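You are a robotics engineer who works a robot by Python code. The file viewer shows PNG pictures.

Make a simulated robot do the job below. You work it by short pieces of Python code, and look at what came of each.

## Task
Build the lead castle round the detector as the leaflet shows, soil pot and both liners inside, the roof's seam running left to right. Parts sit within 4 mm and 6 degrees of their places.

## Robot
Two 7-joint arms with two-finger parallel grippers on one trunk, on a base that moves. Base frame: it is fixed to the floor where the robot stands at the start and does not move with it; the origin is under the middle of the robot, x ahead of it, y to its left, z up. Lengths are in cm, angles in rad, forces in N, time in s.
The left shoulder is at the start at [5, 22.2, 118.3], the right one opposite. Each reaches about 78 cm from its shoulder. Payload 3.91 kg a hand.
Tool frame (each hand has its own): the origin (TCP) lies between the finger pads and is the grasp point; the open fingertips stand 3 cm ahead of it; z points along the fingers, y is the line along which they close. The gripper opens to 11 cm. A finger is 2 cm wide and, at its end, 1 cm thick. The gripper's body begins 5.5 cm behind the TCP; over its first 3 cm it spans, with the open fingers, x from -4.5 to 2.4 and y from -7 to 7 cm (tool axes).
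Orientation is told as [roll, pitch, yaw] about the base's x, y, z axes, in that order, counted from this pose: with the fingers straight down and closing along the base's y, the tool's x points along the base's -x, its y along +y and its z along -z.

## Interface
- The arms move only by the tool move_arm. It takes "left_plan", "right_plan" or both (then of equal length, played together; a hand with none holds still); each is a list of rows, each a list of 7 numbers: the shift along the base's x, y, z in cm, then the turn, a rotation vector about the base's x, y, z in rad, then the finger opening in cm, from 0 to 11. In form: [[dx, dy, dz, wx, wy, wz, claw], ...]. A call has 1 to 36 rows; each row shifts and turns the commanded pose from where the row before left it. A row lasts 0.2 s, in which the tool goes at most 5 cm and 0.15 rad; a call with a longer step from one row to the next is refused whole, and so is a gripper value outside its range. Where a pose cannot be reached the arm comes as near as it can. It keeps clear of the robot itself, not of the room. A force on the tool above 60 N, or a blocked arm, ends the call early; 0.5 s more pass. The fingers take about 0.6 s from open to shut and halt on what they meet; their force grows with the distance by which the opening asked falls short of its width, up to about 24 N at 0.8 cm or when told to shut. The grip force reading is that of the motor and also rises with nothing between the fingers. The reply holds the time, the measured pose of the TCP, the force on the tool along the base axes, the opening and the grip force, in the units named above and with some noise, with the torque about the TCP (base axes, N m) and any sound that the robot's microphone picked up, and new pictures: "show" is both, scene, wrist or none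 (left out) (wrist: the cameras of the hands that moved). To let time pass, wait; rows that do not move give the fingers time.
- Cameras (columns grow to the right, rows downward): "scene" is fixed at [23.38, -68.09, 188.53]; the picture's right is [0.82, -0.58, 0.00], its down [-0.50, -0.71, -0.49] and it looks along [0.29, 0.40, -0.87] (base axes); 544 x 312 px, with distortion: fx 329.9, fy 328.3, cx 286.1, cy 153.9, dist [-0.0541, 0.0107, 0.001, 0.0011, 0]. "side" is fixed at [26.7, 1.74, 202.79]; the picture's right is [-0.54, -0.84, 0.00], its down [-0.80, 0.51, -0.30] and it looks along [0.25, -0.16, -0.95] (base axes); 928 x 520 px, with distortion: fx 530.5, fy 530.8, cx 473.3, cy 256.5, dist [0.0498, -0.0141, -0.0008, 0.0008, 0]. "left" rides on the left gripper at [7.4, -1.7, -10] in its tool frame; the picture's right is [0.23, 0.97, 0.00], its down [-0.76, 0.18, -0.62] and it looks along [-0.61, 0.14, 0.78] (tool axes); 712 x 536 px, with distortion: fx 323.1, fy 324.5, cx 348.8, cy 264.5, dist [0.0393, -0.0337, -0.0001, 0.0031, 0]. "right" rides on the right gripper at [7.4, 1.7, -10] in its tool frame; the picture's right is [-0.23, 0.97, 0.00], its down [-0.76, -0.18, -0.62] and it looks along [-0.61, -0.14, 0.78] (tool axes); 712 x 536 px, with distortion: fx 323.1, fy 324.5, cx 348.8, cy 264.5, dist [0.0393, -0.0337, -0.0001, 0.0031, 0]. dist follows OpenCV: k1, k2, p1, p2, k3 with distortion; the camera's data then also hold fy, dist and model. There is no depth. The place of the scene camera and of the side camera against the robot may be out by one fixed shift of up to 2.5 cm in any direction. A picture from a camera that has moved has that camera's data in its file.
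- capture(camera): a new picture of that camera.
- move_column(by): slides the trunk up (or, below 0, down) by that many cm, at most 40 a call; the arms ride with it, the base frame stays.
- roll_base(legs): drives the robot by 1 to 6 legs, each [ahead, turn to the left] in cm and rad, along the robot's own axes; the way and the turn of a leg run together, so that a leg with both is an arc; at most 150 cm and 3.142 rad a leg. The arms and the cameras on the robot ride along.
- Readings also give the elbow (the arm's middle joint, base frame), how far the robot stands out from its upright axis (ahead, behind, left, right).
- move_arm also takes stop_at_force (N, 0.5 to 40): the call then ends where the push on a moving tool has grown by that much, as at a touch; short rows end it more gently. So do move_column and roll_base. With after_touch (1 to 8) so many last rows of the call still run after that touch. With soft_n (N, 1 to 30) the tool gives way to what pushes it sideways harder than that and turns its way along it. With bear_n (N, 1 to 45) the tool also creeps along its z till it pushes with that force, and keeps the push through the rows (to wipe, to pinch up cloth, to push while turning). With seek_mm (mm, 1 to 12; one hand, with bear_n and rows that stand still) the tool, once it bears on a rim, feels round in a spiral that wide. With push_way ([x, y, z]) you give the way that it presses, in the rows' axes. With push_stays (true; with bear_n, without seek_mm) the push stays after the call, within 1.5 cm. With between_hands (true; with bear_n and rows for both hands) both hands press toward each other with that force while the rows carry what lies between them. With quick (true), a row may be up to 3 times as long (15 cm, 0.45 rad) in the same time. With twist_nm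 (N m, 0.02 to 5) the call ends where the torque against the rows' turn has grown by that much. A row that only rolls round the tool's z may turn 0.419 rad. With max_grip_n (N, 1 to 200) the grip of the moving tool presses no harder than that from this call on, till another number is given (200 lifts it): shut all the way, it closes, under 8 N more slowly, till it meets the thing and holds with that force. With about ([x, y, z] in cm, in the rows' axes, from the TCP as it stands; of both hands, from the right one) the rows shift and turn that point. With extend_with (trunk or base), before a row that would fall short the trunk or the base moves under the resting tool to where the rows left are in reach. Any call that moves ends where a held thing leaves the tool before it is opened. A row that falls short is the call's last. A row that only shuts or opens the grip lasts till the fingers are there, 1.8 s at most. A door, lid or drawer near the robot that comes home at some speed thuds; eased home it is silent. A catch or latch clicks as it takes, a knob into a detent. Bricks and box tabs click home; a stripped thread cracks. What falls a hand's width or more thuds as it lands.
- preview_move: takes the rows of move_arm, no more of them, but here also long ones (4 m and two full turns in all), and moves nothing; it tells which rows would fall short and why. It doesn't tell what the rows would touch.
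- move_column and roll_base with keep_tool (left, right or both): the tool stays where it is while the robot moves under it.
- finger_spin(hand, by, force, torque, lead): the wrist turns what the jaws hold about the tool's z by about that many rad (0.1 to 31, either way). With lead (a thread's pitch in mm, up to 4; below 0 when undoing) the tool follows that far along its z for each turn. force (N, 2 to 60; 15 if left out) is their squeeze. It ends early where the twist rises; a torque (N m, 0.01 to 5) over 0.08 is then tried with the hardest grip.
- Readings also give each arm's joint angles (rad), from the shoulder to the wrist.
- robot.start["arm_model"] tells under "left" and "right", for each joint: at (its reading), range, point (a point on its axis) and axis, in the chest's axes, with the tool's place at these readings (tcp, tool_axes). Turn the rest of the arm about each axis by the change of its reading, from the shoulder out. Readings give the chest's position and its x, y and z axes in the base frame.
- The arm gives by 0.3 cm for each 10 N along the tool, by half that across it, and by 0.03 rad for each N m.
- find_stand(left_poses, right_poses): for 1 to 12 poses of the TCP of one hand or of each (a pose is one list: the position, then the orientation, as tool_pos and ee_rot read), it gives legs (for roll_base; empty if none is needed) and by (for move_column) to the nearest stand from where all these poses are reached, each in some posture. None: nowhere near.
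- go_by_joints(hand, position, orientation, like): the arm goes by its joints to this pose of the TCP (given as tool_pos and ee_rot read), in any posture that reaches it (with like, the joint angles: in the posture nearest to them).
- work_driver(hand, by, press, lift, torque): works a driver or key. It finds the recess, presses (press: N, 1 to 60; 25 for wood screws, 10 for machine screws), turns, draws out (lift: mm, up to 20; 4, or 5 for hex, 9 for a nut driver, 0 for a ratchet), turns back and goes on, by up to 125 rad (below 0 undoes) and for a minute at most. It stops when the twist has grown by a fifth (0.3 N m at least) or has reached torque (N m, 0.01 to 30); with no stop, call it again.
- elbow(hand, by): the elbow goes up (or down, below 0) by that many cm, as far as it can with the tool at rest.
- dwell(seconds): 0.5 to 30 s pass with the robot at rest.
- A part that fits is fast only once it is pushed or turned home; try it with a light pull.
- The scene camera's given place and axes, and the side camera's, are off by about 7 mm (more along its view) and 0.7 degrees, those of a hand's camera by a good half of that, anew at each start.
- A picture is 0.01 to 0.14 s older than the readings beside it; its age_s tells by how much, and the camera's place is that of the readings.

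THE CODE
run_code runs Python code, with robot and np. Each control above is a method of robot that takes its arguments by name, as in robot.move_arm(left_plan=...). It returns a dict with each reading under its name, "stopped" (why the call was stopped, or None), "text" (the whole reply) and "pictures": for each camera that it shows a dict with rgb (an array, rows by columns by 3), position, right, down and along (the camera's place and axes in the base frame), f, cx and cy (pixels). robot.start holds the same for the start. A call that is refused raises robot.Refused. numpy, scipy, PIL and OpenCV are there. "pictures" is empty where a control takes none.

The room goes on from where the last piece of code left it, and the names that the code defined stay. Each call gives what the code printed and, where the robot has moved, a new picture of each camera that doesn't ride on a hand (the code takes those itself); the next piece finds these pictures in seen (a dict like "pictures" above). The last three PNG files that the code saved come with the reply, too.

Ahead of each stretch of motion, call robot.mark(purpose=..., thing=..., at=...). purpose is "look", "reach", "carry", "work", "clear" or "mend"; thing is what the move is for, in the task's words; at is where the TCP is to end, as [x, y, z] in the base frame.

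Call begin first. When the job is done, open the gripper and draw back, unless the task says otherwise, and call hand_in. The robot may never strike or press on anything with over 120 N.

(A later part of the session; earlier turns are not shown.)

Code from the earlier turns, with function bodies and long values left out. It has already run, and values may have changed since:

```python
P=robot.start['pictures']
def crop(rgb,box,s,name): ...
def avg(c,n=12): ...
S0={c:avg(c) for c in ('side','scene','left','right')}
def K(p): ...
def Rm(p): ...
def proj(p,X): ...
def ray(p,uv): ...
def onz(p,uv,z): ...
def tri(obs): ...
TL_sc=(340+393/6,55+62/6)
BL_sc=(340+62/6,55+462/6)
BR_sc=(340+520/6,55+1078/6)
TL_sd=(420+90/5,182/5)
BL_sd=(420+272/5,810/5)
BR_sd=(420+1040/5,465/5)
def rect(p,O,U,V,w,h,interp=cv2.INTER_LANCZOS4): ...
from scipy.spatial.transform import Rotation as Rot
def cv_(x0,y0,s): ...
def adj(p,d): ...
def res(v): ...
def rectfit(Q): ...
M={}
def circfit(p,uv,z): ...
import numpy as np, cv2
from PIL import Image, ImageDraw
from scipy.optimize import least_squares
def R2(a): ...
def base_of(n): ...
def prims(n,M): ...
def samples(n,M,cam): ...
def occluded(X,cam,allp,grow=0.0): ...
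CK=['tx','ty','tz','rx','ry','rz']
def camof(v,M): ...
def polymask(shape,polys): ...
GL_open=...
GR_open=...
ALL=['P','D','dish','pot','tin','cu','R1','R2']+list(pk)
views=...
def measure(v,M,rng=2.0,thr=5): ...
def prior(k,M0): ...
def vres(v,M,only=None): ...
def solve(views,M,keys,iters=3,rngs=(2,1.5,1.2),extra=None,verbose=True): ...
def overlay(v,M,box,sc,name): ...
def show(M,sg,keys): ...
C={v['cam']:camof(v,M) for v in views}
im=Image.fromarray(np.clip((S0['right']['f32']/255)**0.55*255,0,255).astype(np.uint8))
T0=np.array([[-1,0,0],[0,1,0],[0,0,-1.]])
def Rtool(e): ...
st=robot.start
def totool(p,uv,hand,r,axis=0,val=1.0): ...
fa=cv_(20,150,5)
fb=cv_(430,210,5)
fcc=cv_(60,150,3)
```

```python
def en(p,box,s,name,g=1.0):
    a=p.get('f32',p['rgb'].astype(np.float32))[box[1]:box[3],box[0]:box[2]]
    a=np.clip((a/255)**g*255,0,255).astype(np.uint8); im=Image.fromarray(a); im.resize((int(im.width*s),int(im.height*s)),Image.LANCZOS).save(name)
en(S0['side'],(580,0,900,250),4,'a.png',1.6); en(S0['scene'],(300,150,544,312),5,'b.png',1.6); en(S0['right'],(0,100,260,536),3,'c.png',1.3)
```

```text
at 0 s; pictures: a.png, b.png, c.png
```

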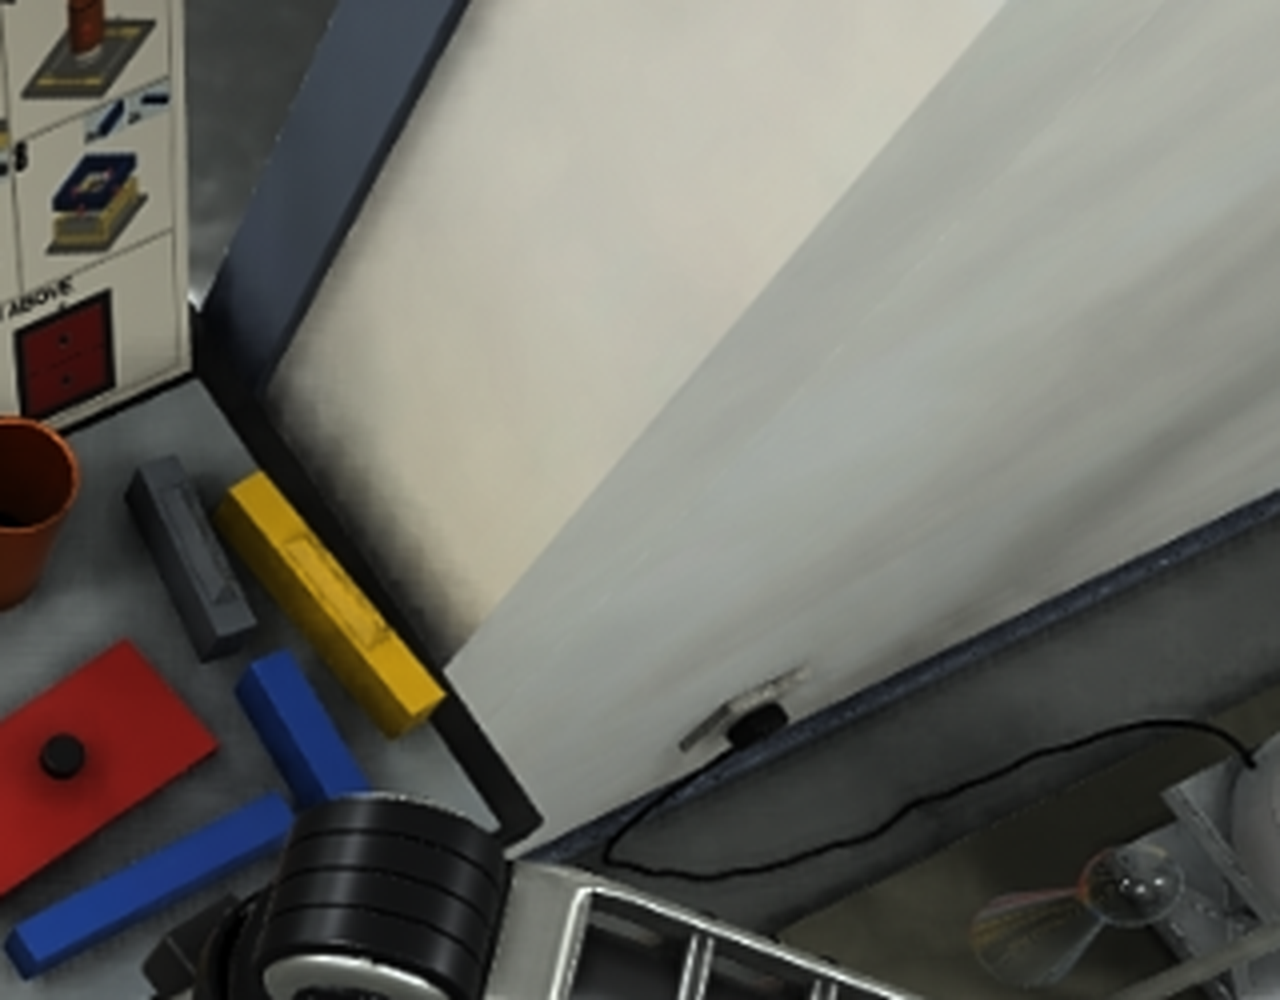

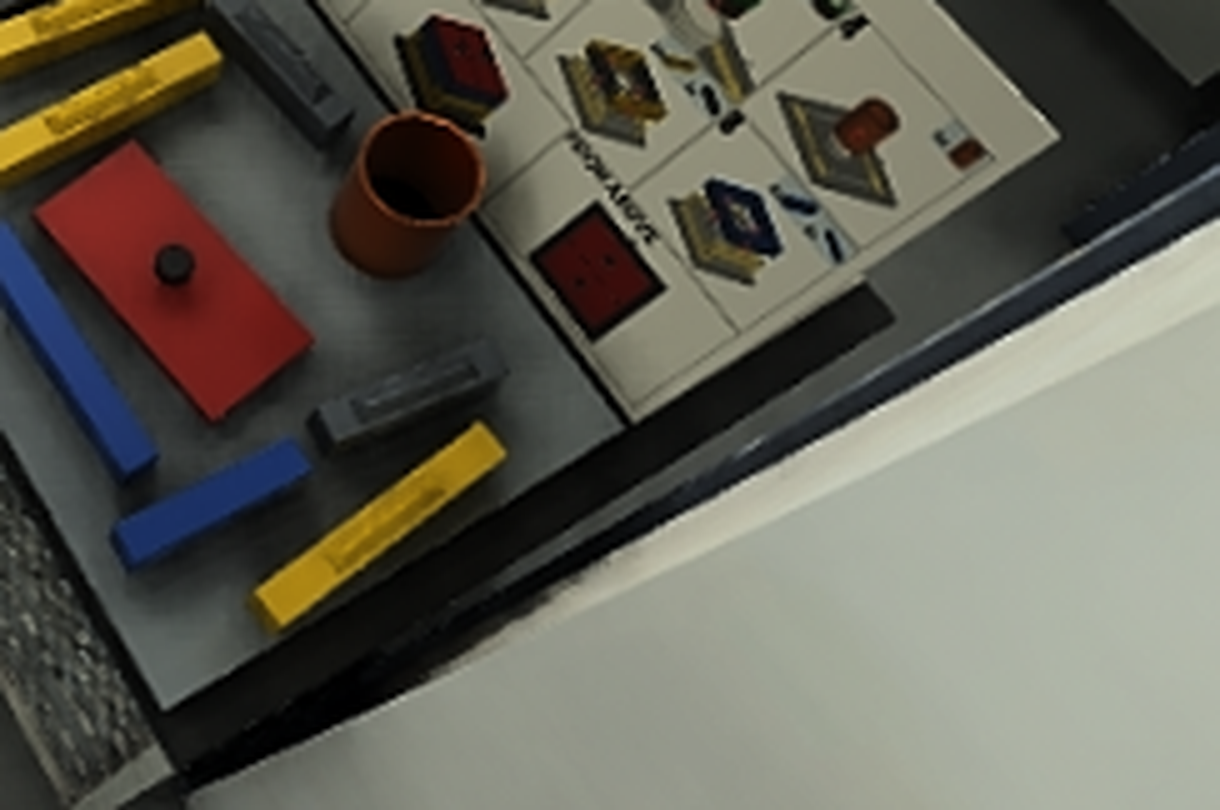

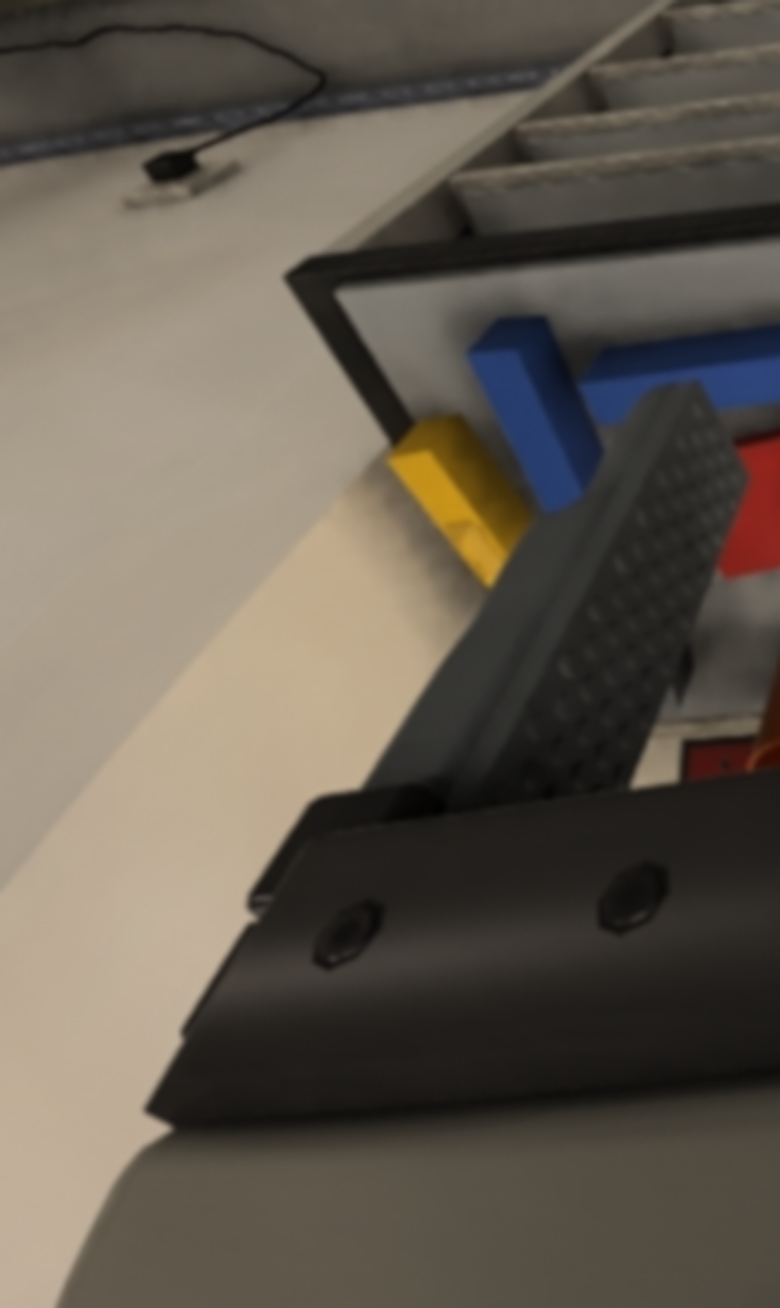

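```python
f1=cv_(580,0,4); f2=cv_(300,150,5); f3=cv_(0,100,3)
def vert(obs):
    A=[];b=[]
    for p,uv in obs:
        for d in ray(p,uv):
            n=np.array([-d[1],d[0]]); n/=np.linalg.norm(n); A.append(n); b.append(n@p['position'][:2])
    x=np.linalg.lstsq(np.array(A),np.array(b),rcond=None)[0]; return x,np.array(A)@x-b
print('corner',vert([(C['side'],[f1(447,668),f1(1012,0)]),(C['scene'],[f2(555,615),f2(1220,310)]),(C['right'],[f3(0,893),f3(340,500)])]))
print('frame',vert([(C['side'],[f1(270,385),f1(472,0)]),(C['scene'],[f2(640,537),f2(1220,215)])]))
print('frame outer',vert([(C['side'],[f1(265,385),f1(452,0)]),(C['scene'],[f2(780,443),f2(1220,170)])]))
print('bench right edge',onz(C['scene'],[f2(893,322),f2(500,590)],90))
# finger constraints
FO={'left':dict(r=st,p=S0['left'],w=11.0,pts=[(fa(1064,138),-1,1,'tip'),(fa(1064,325),-1,-1,'tip'),(fa(832,760),-1,-1,'l'),(fa(668,745),-1,1,'l'),(fb(197,90),1,1,'tip'),(fb(114,240),1,-1,'tip'),(fb(305,700),1,-1,'l'),(fb(563,740),1,1,'l')]),
'right':dict(r=st,p=S0['right'],w=11.0,pts=[(fcc(1283,72),1,1,'tip'),(fcc(1280,200),1,-1,'tip'),(fcc(1470,490),1,-1,'l'),(fcc(1605,470),1,1,'l'),(fcc(518,233),-1,1,'tip'),(fcc(570,325),-1,-1,'tip'),(fcc(447,638),-1,-1,'l'),(fcc(298,655),-1,1,'l')])}
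NOM={'left':dict(position=np.array([7.4,-1.7,-10.])),'right':dict(position=np.array([7.4,1.7,-10.]))}
for h in NOM:
    R=Rtool(st[h+'_ee_rot']); p=S0[h]; print(h,(p['position']-st[h+'_tool_pos'])@R,Rm(p)@R)
    NOM[h].update({k:p[k] for k in('f','fy','cx','cy','dist')}); NOM[h].update({k:p[k]@R for k in('right','down','along')})
def toolcam(h,M): return camof(dict(p=NOM[h],cam=h,id='none'),M)
M.update({'F.a':0.95,'F.tip':3.0,'F.dy':0.0})
def fing(M):
    r=[]
    for h,o in FO.items():
        p=toolcam(h,M)
        for uv,sy,sx,kind in o['pts']:
            X=np.array([sx*M['F.a'],sy*(o['w']/2+M['F.dy']),M['F.tip']])
            a=proj(p,X)[0]
            if kind=='tip': r+=list((a-uv)/1.0)
            else:
                z=-2.5 if sx<0 else -4.3
                a=proj(p,[X[0],X[1],z])[0]; b=proj(p,[X[0],X[1],z+.3])[0]-a; b/=np.linalg.norm(b); r.append((b[0]*(a-uv)[1]-b[1]*(a-uv)[0])/1.0)
    return np.array(r+[(M['F.tip']-3)/.1,M['F.dy']/.05,(M['F.a']-.97)/.05])
keys=[k for k in M if k not in('D.r2','D.z2')]
sg=solve(views,M,keys,extra=fing); show(M,sg,keys); print(fing(M))
for h in NOM: print(h,toolcam(h,M)['position'])
```

```text
corner (array([ 48.73, -72.71]), array([ 0.07,  0.06, -0.25,  0.29, -0.02, -0.14]))
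frame (array([ 69.54, -75.07]), array([ 0.02, -0.02, -0.06,  0.06]))
frame outer (array([ 69.66, -74.14]), array([ 0.3, -0.3,  0.2, -0.2]))
bench right edge [[ 89.73 -74.72  90.  ]
 [ 58.25 -71.94  90.  ]]
left [ 7.4  -1.69 -9.93] [[ 0.23  0.97  0.  ]
 [-0.76  0.18 -0.62]
 [-0.61  0.14  0.78]]
right [  7.42   1.9  -10.06] [[-0.23  0.97 -0.  ]
 [-0.76 -0.18 -0.62]
 [-0.61 -0.14  0.78]]
[('v_side', 700, 0.09), ('v_scene', 678, 0.12), ('v_l0', 426, 0.16), ('v_r0', 413, 0.17)]
B1.x 76.68±0.17; B1.y 22.36±0.14; B1.a 79.71±0.40; B2.x 72.28±0.16; B2.y 25.03±0.14; B2.a 85.65±0.55; G1.x 53.03±0.12; G1.y 23.08±0.12; G1.a 65.15±0.84; Y1.x 76.62±0.16; Y1.y -3.58±0.08; Y1.a 82.52±0.40; G2.x 74.13±0.16; G2.y -21.75±0.09; G2.a 89.25±0.61; G3.x 69.16±0.15; G3.y -39.33±0.10; G3.a 90.90±0.55; Y2.x 61.10±0.13; Y2.y -29.33±0.06; Y2.a -12.19±0.22; Y3.x 57.62±0.12; Y3.y -35.29±0.07; Y3.a -6.67±0.25; G4.x 60.99±0.16; G4.y -60.80±0.14; G4.a -14.30±0.65; Y4.x 54.32±0.14; Y4.y -65.52±0.15; Y4.a -0.91±0.40; B3.x 45.89±0.10; B3.y -46.64±0.11; B3.a 85.65±0.30; B4.x 47.34±0.12; B4.y -58.91±0.13; B4.a -9.56±0.55; R1.x 66.72±0.14; R1.y 9.43±0.10; R1.a -5.74±0.37; R2.x 54.44±0.13; R2.y -46.60±0.11; R2.a -87.62±0.47; z0 89.89±0.17; W 2.42±0.02; H 3.33±0.03; LL 16.92±0.06; LS 11.72±0.06; P.x 58.26±0.11; P.y -15.07±0.05; P.a -6.47±0.15; P.S 20.92±0.08; P.z 91.17±0.16; P.L 17.03±0.05; P.W 2.54±0.03; R.L 16.92±0.08; R.W 8.40±0.11; R.T 1.28±0.06; K.r 1.25±0.03; K.h 1.98±0.08; D.r 2.66±0.02; D.z 95.67±0.15; dish.x 52.47±0.11; dish.y 11.52±0.08; dish.r 3.18±0.02; dish.h 1.58±0.10; pot.x 61.35±0.13; pot.y 1.54±0.07; pot.r 2.72±0.02; pot.h 3.06±0.10; tin.x 63.76±0.15; tin.y 24.08±0.13; tin.r 3.93±0.03; tin.h 9.12±0.11; cu.x 68.11±0.16; cu.y -51.55±0.12; cu.r 3.35±0.03; cu.h 9.21±0.10; side.tx -0.18±0.39; side.ty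 1.50±0.28; side.tz -0.73±0.27; side.rx 0.15±0.14; side.ry -0.09±0.21; side.rz 0.06±0.10; scene.tx -0.73±0.39; scene.ty 0.93±0.27; scene.tz -0.60±0.36; scene.rx -0.49±0.15; scene.ry 0.67±0.23; scene.rz 0.39±0.11; left.tx -0.22±0.03; left.ty -0.19±0.06; left.tz -0.46±0.11; left.rx -0.44±0.10; left.ry 0.10±0.10; left.rz 0.01±0.07; right.tx -0.28±0.02; right.ty -0.24±0.06; right.tz 0.52±0.11; right.rx 0.00±0.10; right.ry -0.08±0.07; right.rz -0.03±0.07; F.a 54.02±0.78; F.tip 2.94±0.09; F.dy 0.01±0.04
[ 0.81 -0.31  0.49 -0.07 -0.55 -0.13  0.75 -0.65  0.31 -0.04 -0.04 -1.48 -0.34 -0.05 -0.8  -1.93  0.31  0.44 -0.19  0.65 -0.02  2.41  0.89 -0.62 -0.59  0.17 -0.54]
left [  7.77  -2.01 -10.24]
right [ 7.33  1.4  -9.44]
at 0 s; pictures: none, as the robot has not moved
```

```python
for c in ('right','left'):
    A=np.array([np.r_[p['position'],p['right']*100,p['along']*100] for p in [robot.capture(camera=c)['pictures'][c] for i in range(8)]]); print(c,A.mean(0),A.std(0)); print(P[c]['position'],S0[c]['position'])
AM=st['arm_model']
def fk(h,q,full=False):
    m=AM[h]; R=np.eye(3); t=np.zeros(3); pts=[]; axs=[]
    for i in range(7):
        p=np.array(m['point'][i]); a=np.array(m['axis'][i]); a=a/np.linalg.norm(a)
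        pts.append(R@p+t); axs.append(R@a)
        Ri=Rot.from_rotvec(a*(q[i]-m['at'][i])).as_matrix(); t=t+R@(p-Ri@p); R=R@Ri
    x=R@np.array(m['tcp'])+t; Rt=R@np.array(m['tool_axes']).T
    return (x,Rt,np.array(pts),np.array(axs)) if full else (x,Rt)
for h in AM:
    q=np.array(AM[h]['at']); q[3]=0.035; x,Rt,pts,_=fk(h,q,True); print(h,'max wrist reach',np.linalg.norm(pts[5]-pts[1]))
    for e in (0.3,0.5,0.8,1.0): q[3]=e; pts=fk(h,q,True)[2]; print(e,round(np.linalg.norm(pts[5]-pts[1]),1),end='; ')
def castle(u,v): return np.array([M['P.x'],M['P.y']])+R2(M['P.a'])[:2,:2]@[u,v]
for bx,by,th in((18,-2,-.11),(19.4,-4.5,-.11),(19,-7,-.11),(19,-4,-.2)):
    o={}
    for h,sy,L in(('left',1,['dish','tin','Y1','G1','G2','B1','B2','R1']),('right',-1,['cu','Y2','Y4','G2','G3','G4','B4','R2'])):
        sh=np.array([bx,by])+R2(th)[:2,:2]@[5,22.2*sy]
        o[h]={n:round(float(np.linalg.norm(np.r_[[M[n+'.x'],M[n+'.y']]-sh,6])),1) for n in L}
        o[h].update({k:round(float(np.linalg.norm(np.r_[castle(*uv)-sh,10])),1) for k,uv in dict(back=(7.25,0),far=(0,-7.25*sy)).items()})
    print((bx,by,th),'gap',round((43.1-bx)*.993-(-15-by)*.115,1),o)
```

```text
right [ 25.1  -27.32 132.94  22.7   97.39  -0.06  60.72 -14.2  -78.17] [0. 0. 0. 0. 0. 0. 0. 0. 0.]
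[ 25.1  -27.32 132.94] [ 25.1  -27.32 132.94]
left [ 32.75   3.33 129.95 -22.92  97.34   0.    60.6   14.26 -78.25] [0. 0. 0. 0. 0. 0. 0. 0. 0.]
[ 32.75   3.33 129.95] [ 32.75   3.33 129.95]
left max wrist reach 58.613288861102085
0.3 58.5; 0.5 57.7; 0.8 55.5; 1.0 53.3; right max wrist reach 58.63383245752719
0.3 58.5; 0.5 57.7; 0.8 55.5; 1.0 53.3; (18, -2, -0.11) gap 26.4 {'left': {'dish': 28.9, 'tin': 39.1, 'Y1': 56.5, 'G1': 28.5, 'G2': 64.1, 'B1': 51.7, 'B2': 47.6, 'R1': 43.0, 'back': 54.4, 'far': 53.6}, 'right': {'cu': 55.0, 'Y2': 41.3, 'Y4': 53.4, 'G2': 54.0, 'G3': 51.2, 'G4': 54.6, 'B4': 43.9, 'R2': 40.9, 'back': 46.9, 'far': 43.2}}
(19.4, -4.5, -0.11) gap 24.7 {'left': {'dish': 26.9, 'tin': 38.1, 'Y1': 54.2, 'G1': 27.6, 'G2': 61.5, 'B1': 50.5, 'B2': 46.6, 'R1': 41.1, 'back': 51.7, 'far': 50.8}, 'right': {'cu': 52.6, 'Y2': 39.7, 'Y4': 50.6, 'G2': 52.8, 'G3': 49.2, 'G4': 51.9, 'B4': 41.1, 'R2': 38.4, 'back': 46.1, 'far': 43.0}}
(19, -7, -0.11) gap 24.9 {'left': {'dish': 26.9, 'tin': 39.0, 'Y1': 53.7, 'G1': 28.6, 'G2': 60.2, 'B1': 51.2, 'B2': 47.4, 'R1': 41.1, 'back': 50.5, 'far': 49.2}, 'right': {'cu': 51.8, 'Y2': 40.0, 'Y4': 49.0, 'G2': 53.5, 'G3': 49.0, 'G4': 50.6, 'B4': 39.5, 'R2': 37.5, 'back': 47.1, 'far': 44.5}}
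(19, -4, -0.2) gap 25.2 {'left': {'dish': 25.4, 'tin': 36.7, 'Y1': 52.8, 'G1': 26.2, 'G2': 60.2, 'B1': 49.1, 'B2': 45.1, 'R1': 39.6, 'back': 50.5, 'far': 49.7}, 'right': {'cu': 54.9, 'Y2': 42.1, 'Y4': 52.5, 'G2': 55.2, 'G3': 51.6, 'G4': 54.0, 'B4': 43.0, 'R2': 40.6, 'back': 48.3, 'far': 45.0}}
at 0 s; pictures: none, as the robot has not moved
```

```python
def ik(h,x,R,q0,n=150):
    lo,hi=np.array(AM[h]['range']).T; q=np.array(q0,float)
    def f(q):
        p,Rt=fk(h,q); return np.r_[p-x,20*Rot.from_matrix(Rt@R.T).as_rotvec(),0.15*(q-(lo+hi)/2)/(hi-lo)*2*np.array([1,1,1,0,1,1,.3])]
    s=least_squares(f,np.clip(q,lo+.031,hi-.031),bounds=(lo+.03,hi-.03),max_nfev=n); return s.x,np.linalg.norm(s.fun[:6])
def chk(base,h,pos,yaw,q0=None,zc=118.25):
    Rb=R2(base[2]); x=Rb.T@(np.array(pos)-[base[0],base[1],zc]); R=Rb.T@R2(yaw)@T0
    best=None
    for q7 in (-2.4,0,2.4):
        q=np.array(AM[h]['at'] if q0 is None else q0); q[6]=q7
        q,e=ik(h,x,R,q)
        if best is None or e<best[1]-.02: best=(q,e)
    el=Rb@fk(h,best[0],True)[2][3]+[base[0],base[1],zc]
    return best[0],round(best[1],2),el
base=(19.2,-4.5,-.11); d=np.radians
for h,n,yaw,z in (('left','dish',-6,93.3),('left','G1',65,94),('left','G1',65,106),('left','tin',0,99),('left','Y1',82,94),('left','B1',80,94),('left','B2',85,94),('left','R1',-6,94.5),
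                ('right','cu',-60,99),('right','Y4',-181,94),('right','G4',-194,94),('right','B4',-190,94),('right','B3',-94,94),('right','G2',-91,94),('right','G3',-89,94),('right','Y2',-12,94),('right','Y2',-192,94),('right','R2',-88,94.5)):
    print(h,n,yaw,*chk(base,h,[M[n+'.x'],M[n+'.y'],z],d(yaw)))
for h,uv,yaw,z in (('left',(0,0),-6,112),('left',(7.25,0),83.5,95),('left',(7.25,0),83.5,110),('left',(0,7.25),-6,95),('right',(-7.25,0),-96,95),('right',(0,-7.25),-186,95),('right',(0,7.25),-186,99),('right',(0,7.25),-6,99),('right',(7.25,0),-96,99)):
    print(h,uv,yaw,*chk(base,h,[*castle(*uv),z],d(yaw)))
LBL=tri([(C['scene'],np.array(BL_sc)-o_) if False else (C['scene'],np.array(BL_sc)-.5),(C['side'],np.array(BL_sd)-.5)])[0]
LTL=tri([(C['scene'],np.array(TL_sc)-.5),(C['side'],np.array(TL_sd)-.5)])[0]; LBR=tri([(C['scene'],np.array(BR_sc)-.5),(C['side'],np.array(BR_sd)-.5)])[0]
print(LBL,LTL,LBR)
```

```text
left dish -6 [ 1.13  1.02 -1.33  2.32 -1.83  1.62 -1.87] 0.0 [ 45.06  39.4  111.26]
left G1 65 [ 0.68  1.41 -0.83  2.3  -1.77  1.54 -1.05] 0.0 [ 34.8   45.42 114.14]
left G1 65 [ 1.01  1.37 -0.69  2.29 -1.43  1.89 -1.  ] 0.0 [ 36.71  44.98 115.68]
left tin 0 [ 1.14  1.17 -1.05  1.88 -1.69  1.73 -2.38] 0.0 [ 41.79  42.3  113.66]
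left Y1 82 [ 1.52  0.17 -1.68  0.91 -1.54  1.45 -0.85] 0.0 [ 56.38  16.71 116.44]
left B1 80 [ 1.39  0.8  -1.44  1.2  -1.69  1.53 -1.24] 0.0 [ 50.52  34.47 114.49]
left B2 85 [ 1.27  0.97 -1.3   1.44 -1.74  1.57 -1.1 ] 0.0 [ 46.74  38.48 113.31]
left R1 -6 [ 1.4   0.77 -1.5   1.73 -1.7   1.54 -2.18] 0.0 [ 51.08  33.67 114.5 ]
right cu -60 [-1.04  2.52  0.34  1.07 -0.67  1.12 -2.25] 0.0 [ 41.98 -46.19 129.06]
right Y4 -181 [-0.85  2.12  0.09  1.2  -0.82  1.01 -0.41] 0.0 [ 32.06 -53.69 127.09]
right G4 -194 [-1.04  2.31  0.21  1.1  -0.7   1.01 -0.11] 0.0 [ 37.78 -50.74 126.93]
right B4 -190 [ 0.38  1.66 -0.63  1.73 -1.53  1.32  0.17] 0.0 [ 19.44 -56.82 120.15]
right B3 -94 [ 0.41  1.63 -0.64  2.15 -1.65  1.35 -1.06] 0.0 [ 19.68 -56.87 119.46]
right G2 -91 [-1.12  2.54  0.84  1.66 -1.24  0.82 -0.81] 9.97 [ 43.25 -45.34 128.03]
right G3 -89 [-1.12  2.54  0.6   1.38 -0.99  0.98 -1.28] 1.26 [ 43.16 -45.63 127.66]
right Y2 -12 [-1.09  2.54  0.72  1.79 -1.24  0.98 -2.13] 0.0 [ 42.9  -45.44 128.6 ]
right Y2 -192 [-1.09  2.54  0.72  1.79 -1.25  0.98  1.01] 0.0 [ 42.9  -45.44 128.6 ]
right R2 -88 [-0.69  2.21  0.18  1.85 -1.18  0.9  -1.28] 0.0 [ 32.02 -52.15 130.83]
left (0, 0) -6 [ 1.94  0.05 -1.59  1.43 -1.21  1.62 -1.75] 0.0 [ 54.25  13.44 128.86]
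left (7.25, 0) 83.5 [ 1.58 -0.03 -1.74  1.17 -1.5   1.42 -0.39] 0.0 [ 55.82  11.   118.18]
left (7.25, 0) 83.5 [ 1.86 -0.04 -1.63  1.1  -1.29  1.64 -0.43] 0.0 [ 54.58  10.73 126.48]
left (0, 7.25) -6 [ 1.58  0.29 -1.72  1.73 -1.58  1.42 -1.71] 0.0 [ 56.23  20.55 118.25]
right (-7.25, 0) -96 [-1.12  2.54  0.98  2.25 -1.48  0.96 -0.06] 4.69 [ 43.25 -45.19 128.29]
right (0, -7.25) -186 [-1.12  2.54  0.89  1.99 -1.37  1.02  1.2 ] 1.25 [ 43.25 -45.28 128.12]
right (0, 7.25) -186 [-1.12  2.54  1.11  2.08 -1.36  0.94  1.36] 9.82 [ 43.23 -45.09 128.52]
right (0, 7.25) -6 [-1.12  2.54  1.11  2.08 -1.36  0.94 -1.79] 9.82 [ 43.23 -45.09 128.52]
right (7.25, 0) -96 [-1.12  2.54  1.04  1.86 -1.3   1.01 -0.47] 7.02 [ 43.25 -45.15 128.38]
[ 76.56 -28.17  89.93] [ 91.75 -29.66 115.39] [ 71.73 -69.59  89.73]
at 0 s; pictures: none, as the robot has not moved
```

```python
robot.mark(purpose="reach",thing="sample dish (stand at the bench)",at=[59.6,-3.9,120])
r=robot.roll_base(legs=[[10,-0.40],[9.8,0.29]])
print(r['text'])
```

```text
t: 5.3
left_tool_pos: [55.1, -8.09, 119.9]
left_ee_rot: [0.002, 0.0, -0.228]
left_ft_force: [0.0, 0.2, -0.1]
left_torque: [-0.04, 0.0, 0.01]
left_grip_width: 11.01
left_grasp_force: 0.1
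left_joint angles: [2.019, 0.367, -1.461, 1.573, -1.138, 1.826, -1.854]
left_elbow: [51.88, 19.55, 131.09]
right_tool_pos: [39.98, -39.54, 122.87]
right_ee_rot: [0.002, 0.0, -0.229]
right_ft_force: [0.3, 0.2, -0.2]
right_torque: [0.01, -0.03, -0.02]
right_grip_width: 11.0
right_grasp_force: 0.0
right_joint angles: [-0.154, 2.201, 0.653, 1.918, -0.826, 1.716, -2.475]
right_elbow: [13.67, -50.16, 136.63]
trunk travel left (down, up): [-42.5, 5.7]
robot x, y, heading: [14.83, -3.28, -0.229]
stands out: [44.6, 29.3, 37.1, 53.0]
chest position: [15.0, -3.7, 118.29]
chest axes: [[0.9738, -0.2274, 0.0], [0.2274, 0.9738, 0.0], [0.0, 0.0, 1.0]]
stops so far: 1
stopped in leg 2: the robot was blocked (the scanner: something stands in the base's way); the commanded pose is now the measured one
at 5 s; pictures: scene, side
```

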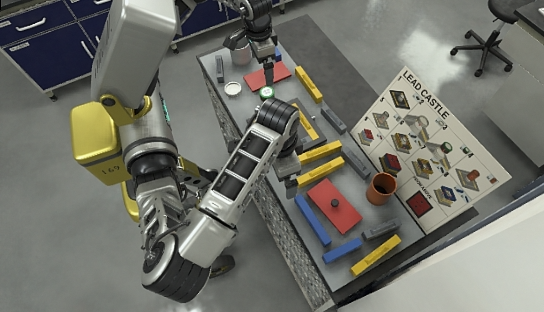

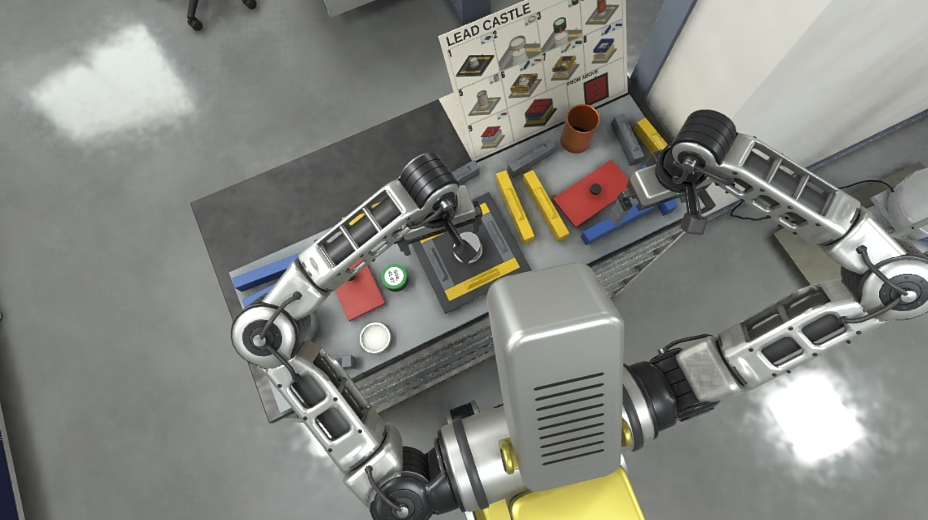

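```python
last=r
def pose(n,z,yaw): return [M[n+'.x'],M[n+'.y'],z,0,0,yaw]
Lp=[pose('Y1',93.8,d(82.5)),pose('B1',93.8,d(80)),[*castle(7.25,0),96,0,0,d(83.5)],pose('dish',93.3,-.2)]
Rp=[pose('cu',99,d(-60)),pose('G2',93.8,d(-91)),pose('G4',93.8,d(166)),pose('Y4',93.8,d(179)),pose('G3',93.8,d(-89))]
for a,b in ((Lp,Rp),(Lp,None),(None,Rp),(Lp,Rp[:1]),(Lp,Rp[2:]),(Lp+[pose('G2',93.8,d(89))],None)):
    kw={}
    if a: kw['left_poses']=a
    if b: kw['right_poses']=b
    try: print(robot.find_stand(**kw)['text'])
    except Exception as e: print('ERR',e)
S1={c:avg(c,6) for c in ('left','right','side','scene')}
for h in('left','right'):
    R=Rtool(r[h+'_ee_rot']); print(h,(S1[h]['position']-r[h+'_tool_pos'])@R)
    Image.fromarray(S1[h]['rgb']).resize((1424,1072),Image.LANCZOS).save(h+'.png')
```

```text
legs: None
by: None
legs: [[0.0, -1.571], [15.0, 0.0], [0.0, 1.047]]
by: 0.0
legs: [[0.0, -1.571], [15.0, 0.0], [0.0, 2.618]]
by: 0.0
legs: None
by: None
legs: None
by: None
legs: [[0.0, -1.571], [15.0, 0.0], [0.0, 1.047]]
by: 0.0
left 4.5510044
right 4.8900847
side 0.67120063
scene 0.6631971
left [  7.29  -1.63 -10.09]
right [  7.31   1.69 -10.1 ]
at 5 s; pictures: scene, side, left.png, right.png
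```

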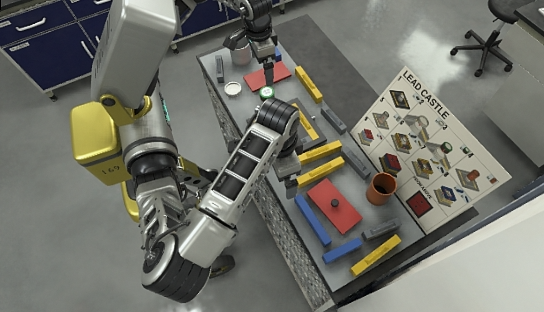

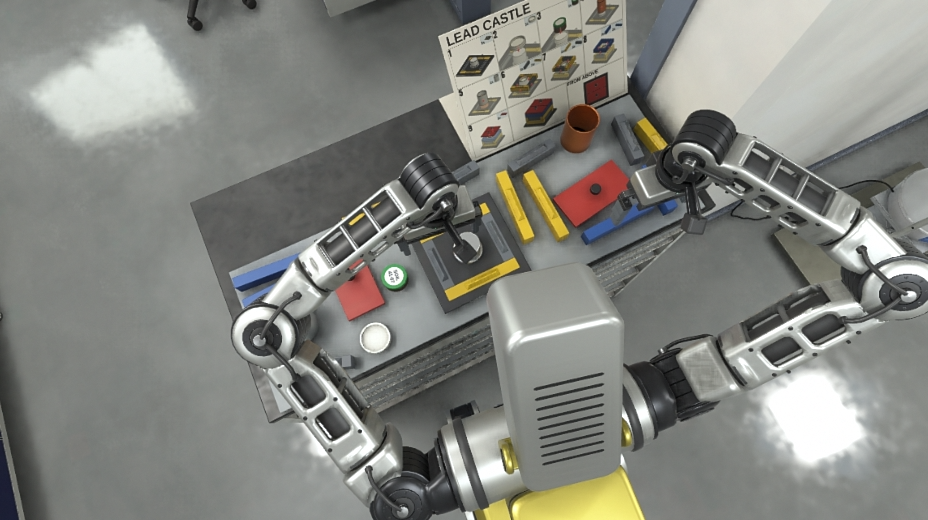

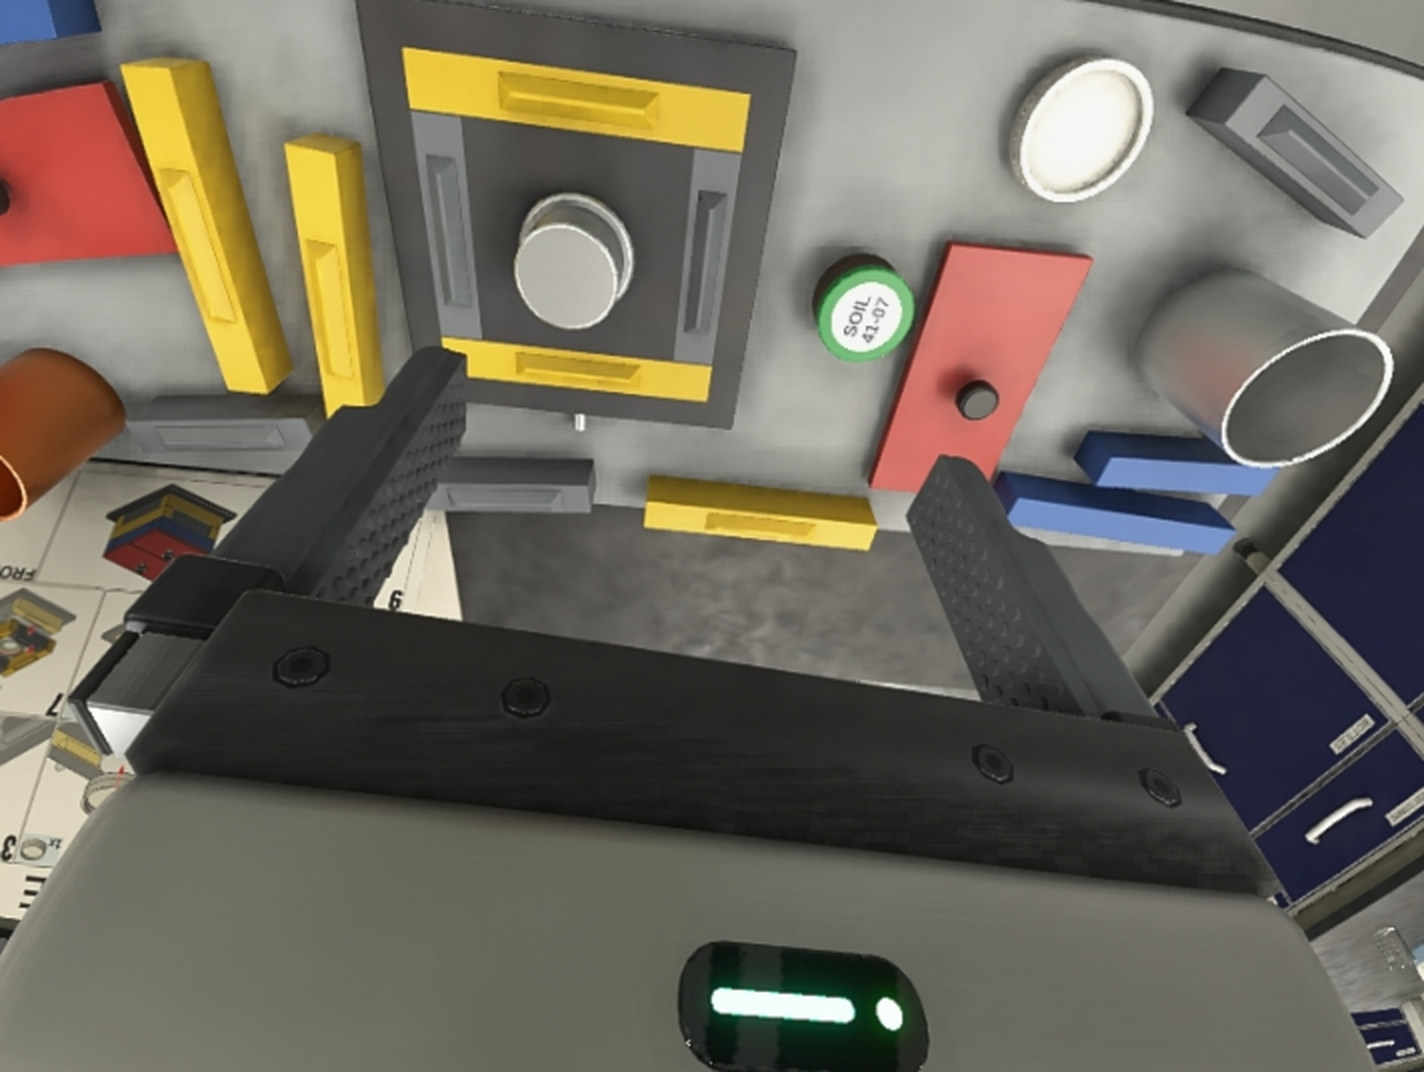

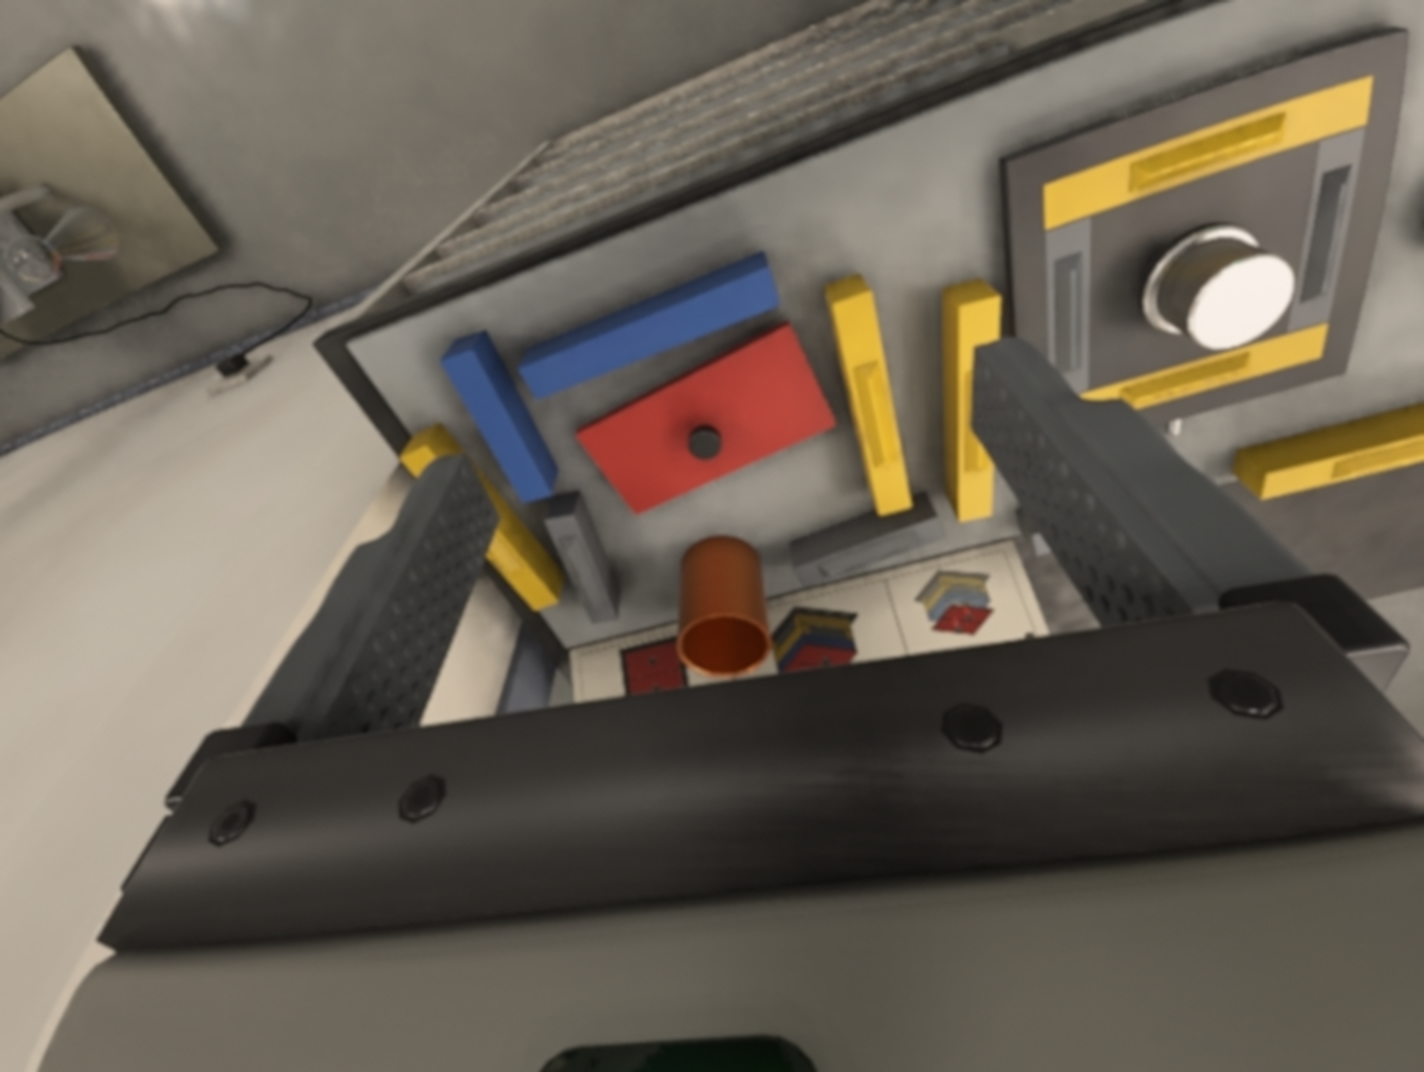

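```python
MASK0={'left':polymask((536,712),GL_open),'right':polymask((536,712),GR_open)}
def handview(h,p,r,vid,objs,mask=None,**kw):
    p=dict(p); R=Rtool(r[h+'_ee_rot']); p['position']=(p['position']+np.array(r[h+'_tool_pos'])+R@NOM[h]['position'])/2
    v=dict(id=vid,cam=h,p=p,objs=list(objs),mask=MASK0[h] if mask is None else mask,r=r,**kw)
    for k in CK: M.setdefault(vid+'.'+k,0.)
    return v
views[2]=handview('left',S0['left'],st,'v_l0',ALL); views[3]=handview('right',S0['right'],st,'v_r0',ALL)
views+=[handview('left',S1['left'],last,'v_l1',ALL),handview('right',S1['right'],last,'v_r1',ALL)]
views.append(dict(id='s_side1',cam='side',p=S1['side'],objs=ALL,skip=[n for n in ALL if n not in('dish','pot','B3','Y2','Y3')],mask=np.zeros((520,928),bool)))
views[-1]['skip'].append('B3')
def prior(k,M0):
    o,_,t=k.rpartition('.')
    if o in('side','scene'): return 0,(1.6 if t[0]=='t' else .008)
    if o in('left','right'): return 0,(.3 if t[0]=='t' else .005)
    if o.startswith('v_'): return 0,(.06 if t[0]=='t' else .0013)
    return M0[k],(.2 if t=='a' else 1.0)
keys=[k for k in M if k not in('D.r2','D.z2')]
sg=solve(views,M,keys,extra=fing,rngs=(3,2,1.2)); show(M,sg,keys)
overlay(views[4],M,(0,0,712,290),2.8,'a.png')
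en(S1['left'],(130,10,400,230),6,'b.png'); en(S1['left'],(400,20,712,240),5,'c.png',1.5)
```

```text
[('v_side', 700, 0.09), ('v_scene', 680, 0.11), ('v_l0', 424, 0.15), ('v_r0', 408, 0.18), ('v_l1', 609, 0.18), ('v_r1', 463, 0.17), ('s_side1', 118, 0.07)]
B1.x 76.80±0.15; B1.y 22.44±0.12; B1.a 79.81±0.26; B2.x 72.39±0.14; B2.y 25.14±0.12; B2.a 85.68±0.38; G1.x 53.00±0.11; G1.y 23.20±0.11; G1.a 66.98±0.66; Y1.x 76.74±0.13; Y1.y -3.57±0.08; Y1.a 82.51±0.26; G2.x 74.22±0.13; G2.y -21.77±0.09; G2.a 89.34±0.48; G3.x 69.25±0.12; G3.y -39.40±0.09; G3.a 90.86±0.37; Y2.x 61.18±0.10; Y2.y -29.36±0.06; Y2.a -12.09±0.17; Y3.x 57.70±0.10; Y3.y -35.32±0.06; Y3.a -6.62±0.17; G4.x 61.04±0.13; G4.y -60.86±0.12; G4.a -14.10±0.44; Y4.x 54.40±0.12; Y4.y -65.59±0.13; Y4.a -1.03±0.30; B3.x 45.95±0.09; B3.y -46.67±0.09; B3.a 85.66±0.18; B4.x 47.42±0.10; B4.y -58.98±0.11; B4.a -9.47±0.33; R1.x 66.79±0.12; R1.y 9.48±0.09; R1.a -5.72±0.30; R2.x 54.50±0.11; R2.y -46.65±0.09; R2.a -87.61±0.30; z0 89.81±0.16; W 2.41±0.01; H 3.34±0.02; LL 16.94±0.05; LS 11.73±0.05; P.x 58.34±0.09; P.y -15.09±0.05; P.a -6.44±0.12; P.S 20.96±0.06; P.z 91.09±0.16; P.L 17.06±0.04; P.W 2.54±0.02; R.L 16.98±0.06; R.W 8.41±0.09; R.T 1.32±0.05; K.r 1.26±0.02; K.h 1.96±0.07; D.r 2.66±0.01; D.z 95.60±0.15; dish.x 52.52±0.10; dish.y 11.57±0.08; dish.r 3.18±0.01; dish.h 1.59±0.07; pot.x 61.45±0.11; pot.y 1.57±0.07; pot.r 2.72±0.02; pot.h 3.05±0.08; tin.x 63.75±0.13; tin.y 24.14±0.12; tin.r 3.96±0.02; tin.h 9.20±0.08; cu.x 68.26±0.13; cu.y -51.61±0.10; cu.r 3.32±0.02; cu.h 9.10±0.06; side.tx -0.12±0.34; side.ty 1.40±0.24; side.tz -0.55±0.24; side.rx 0.21±0.12; side.ry -0.07±0.18; side.rz 0.07±0.09; scene.tx -0.73±0.38; scene.ty 0.79±0.26; scene.tz -0.57±0.33; scene.rx -0.46±0.14; scene.ry 0.65±0.22; scene.rz 0.40±0.10; left.tx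 -0.25±0.03; left.ty -0.21±0.06; left.tz -0.45±0.12; left.rx -0.43±0.09; left.ry 0.22±0.09; left.rz 0.04±0.08; right.tx -0.31±0.03; right.ty -0.24±0.06; right.tz 0.49±0.12; right.rx 0.01±0.09; right.ry 0.01±0.09; right.rz -0.08±0.08; F.a 54.11±0.79; F.tip 2.96±0.09; F.dy 0.02±0.04; v_l0.tx -0.02±0.05; v_l0.ty -0.00±0.05; v_l0.tz 0.02±0.05; v_l0.rx -0.04±0.06; v_l0.ry -0.04±0.06; v_l0.rz 0.00±0.06; v_r0.tx 0.03±0.05; v_r0.ty -0.01±0.05; v_r0.tz -0.01±0.04; v_r0.rx 0.04±0.06; v_r0.ry -0.02±0.06; v_r0.rz -0.04±0.05; v_l1.tx -0.00±0.05; v_l1.ty 0.01±0.05; v_l1.tz 0.00±0.04; v_l1.rx 0.04±0.06; v_l1.ry -0.01±0.06; v_l1.rz 0.02±0.06; v_r1.tx -0.01±0.05; v_r1.ty 0.00±0.05; v_r1.tz -0.01±0.05; v_r1.rx 0.02±0.06; v_r1.ry 0.02±0.06; v_r1.rz -0.01±0.06
at 5 s; pictures: a.png, b.png, c.png
```

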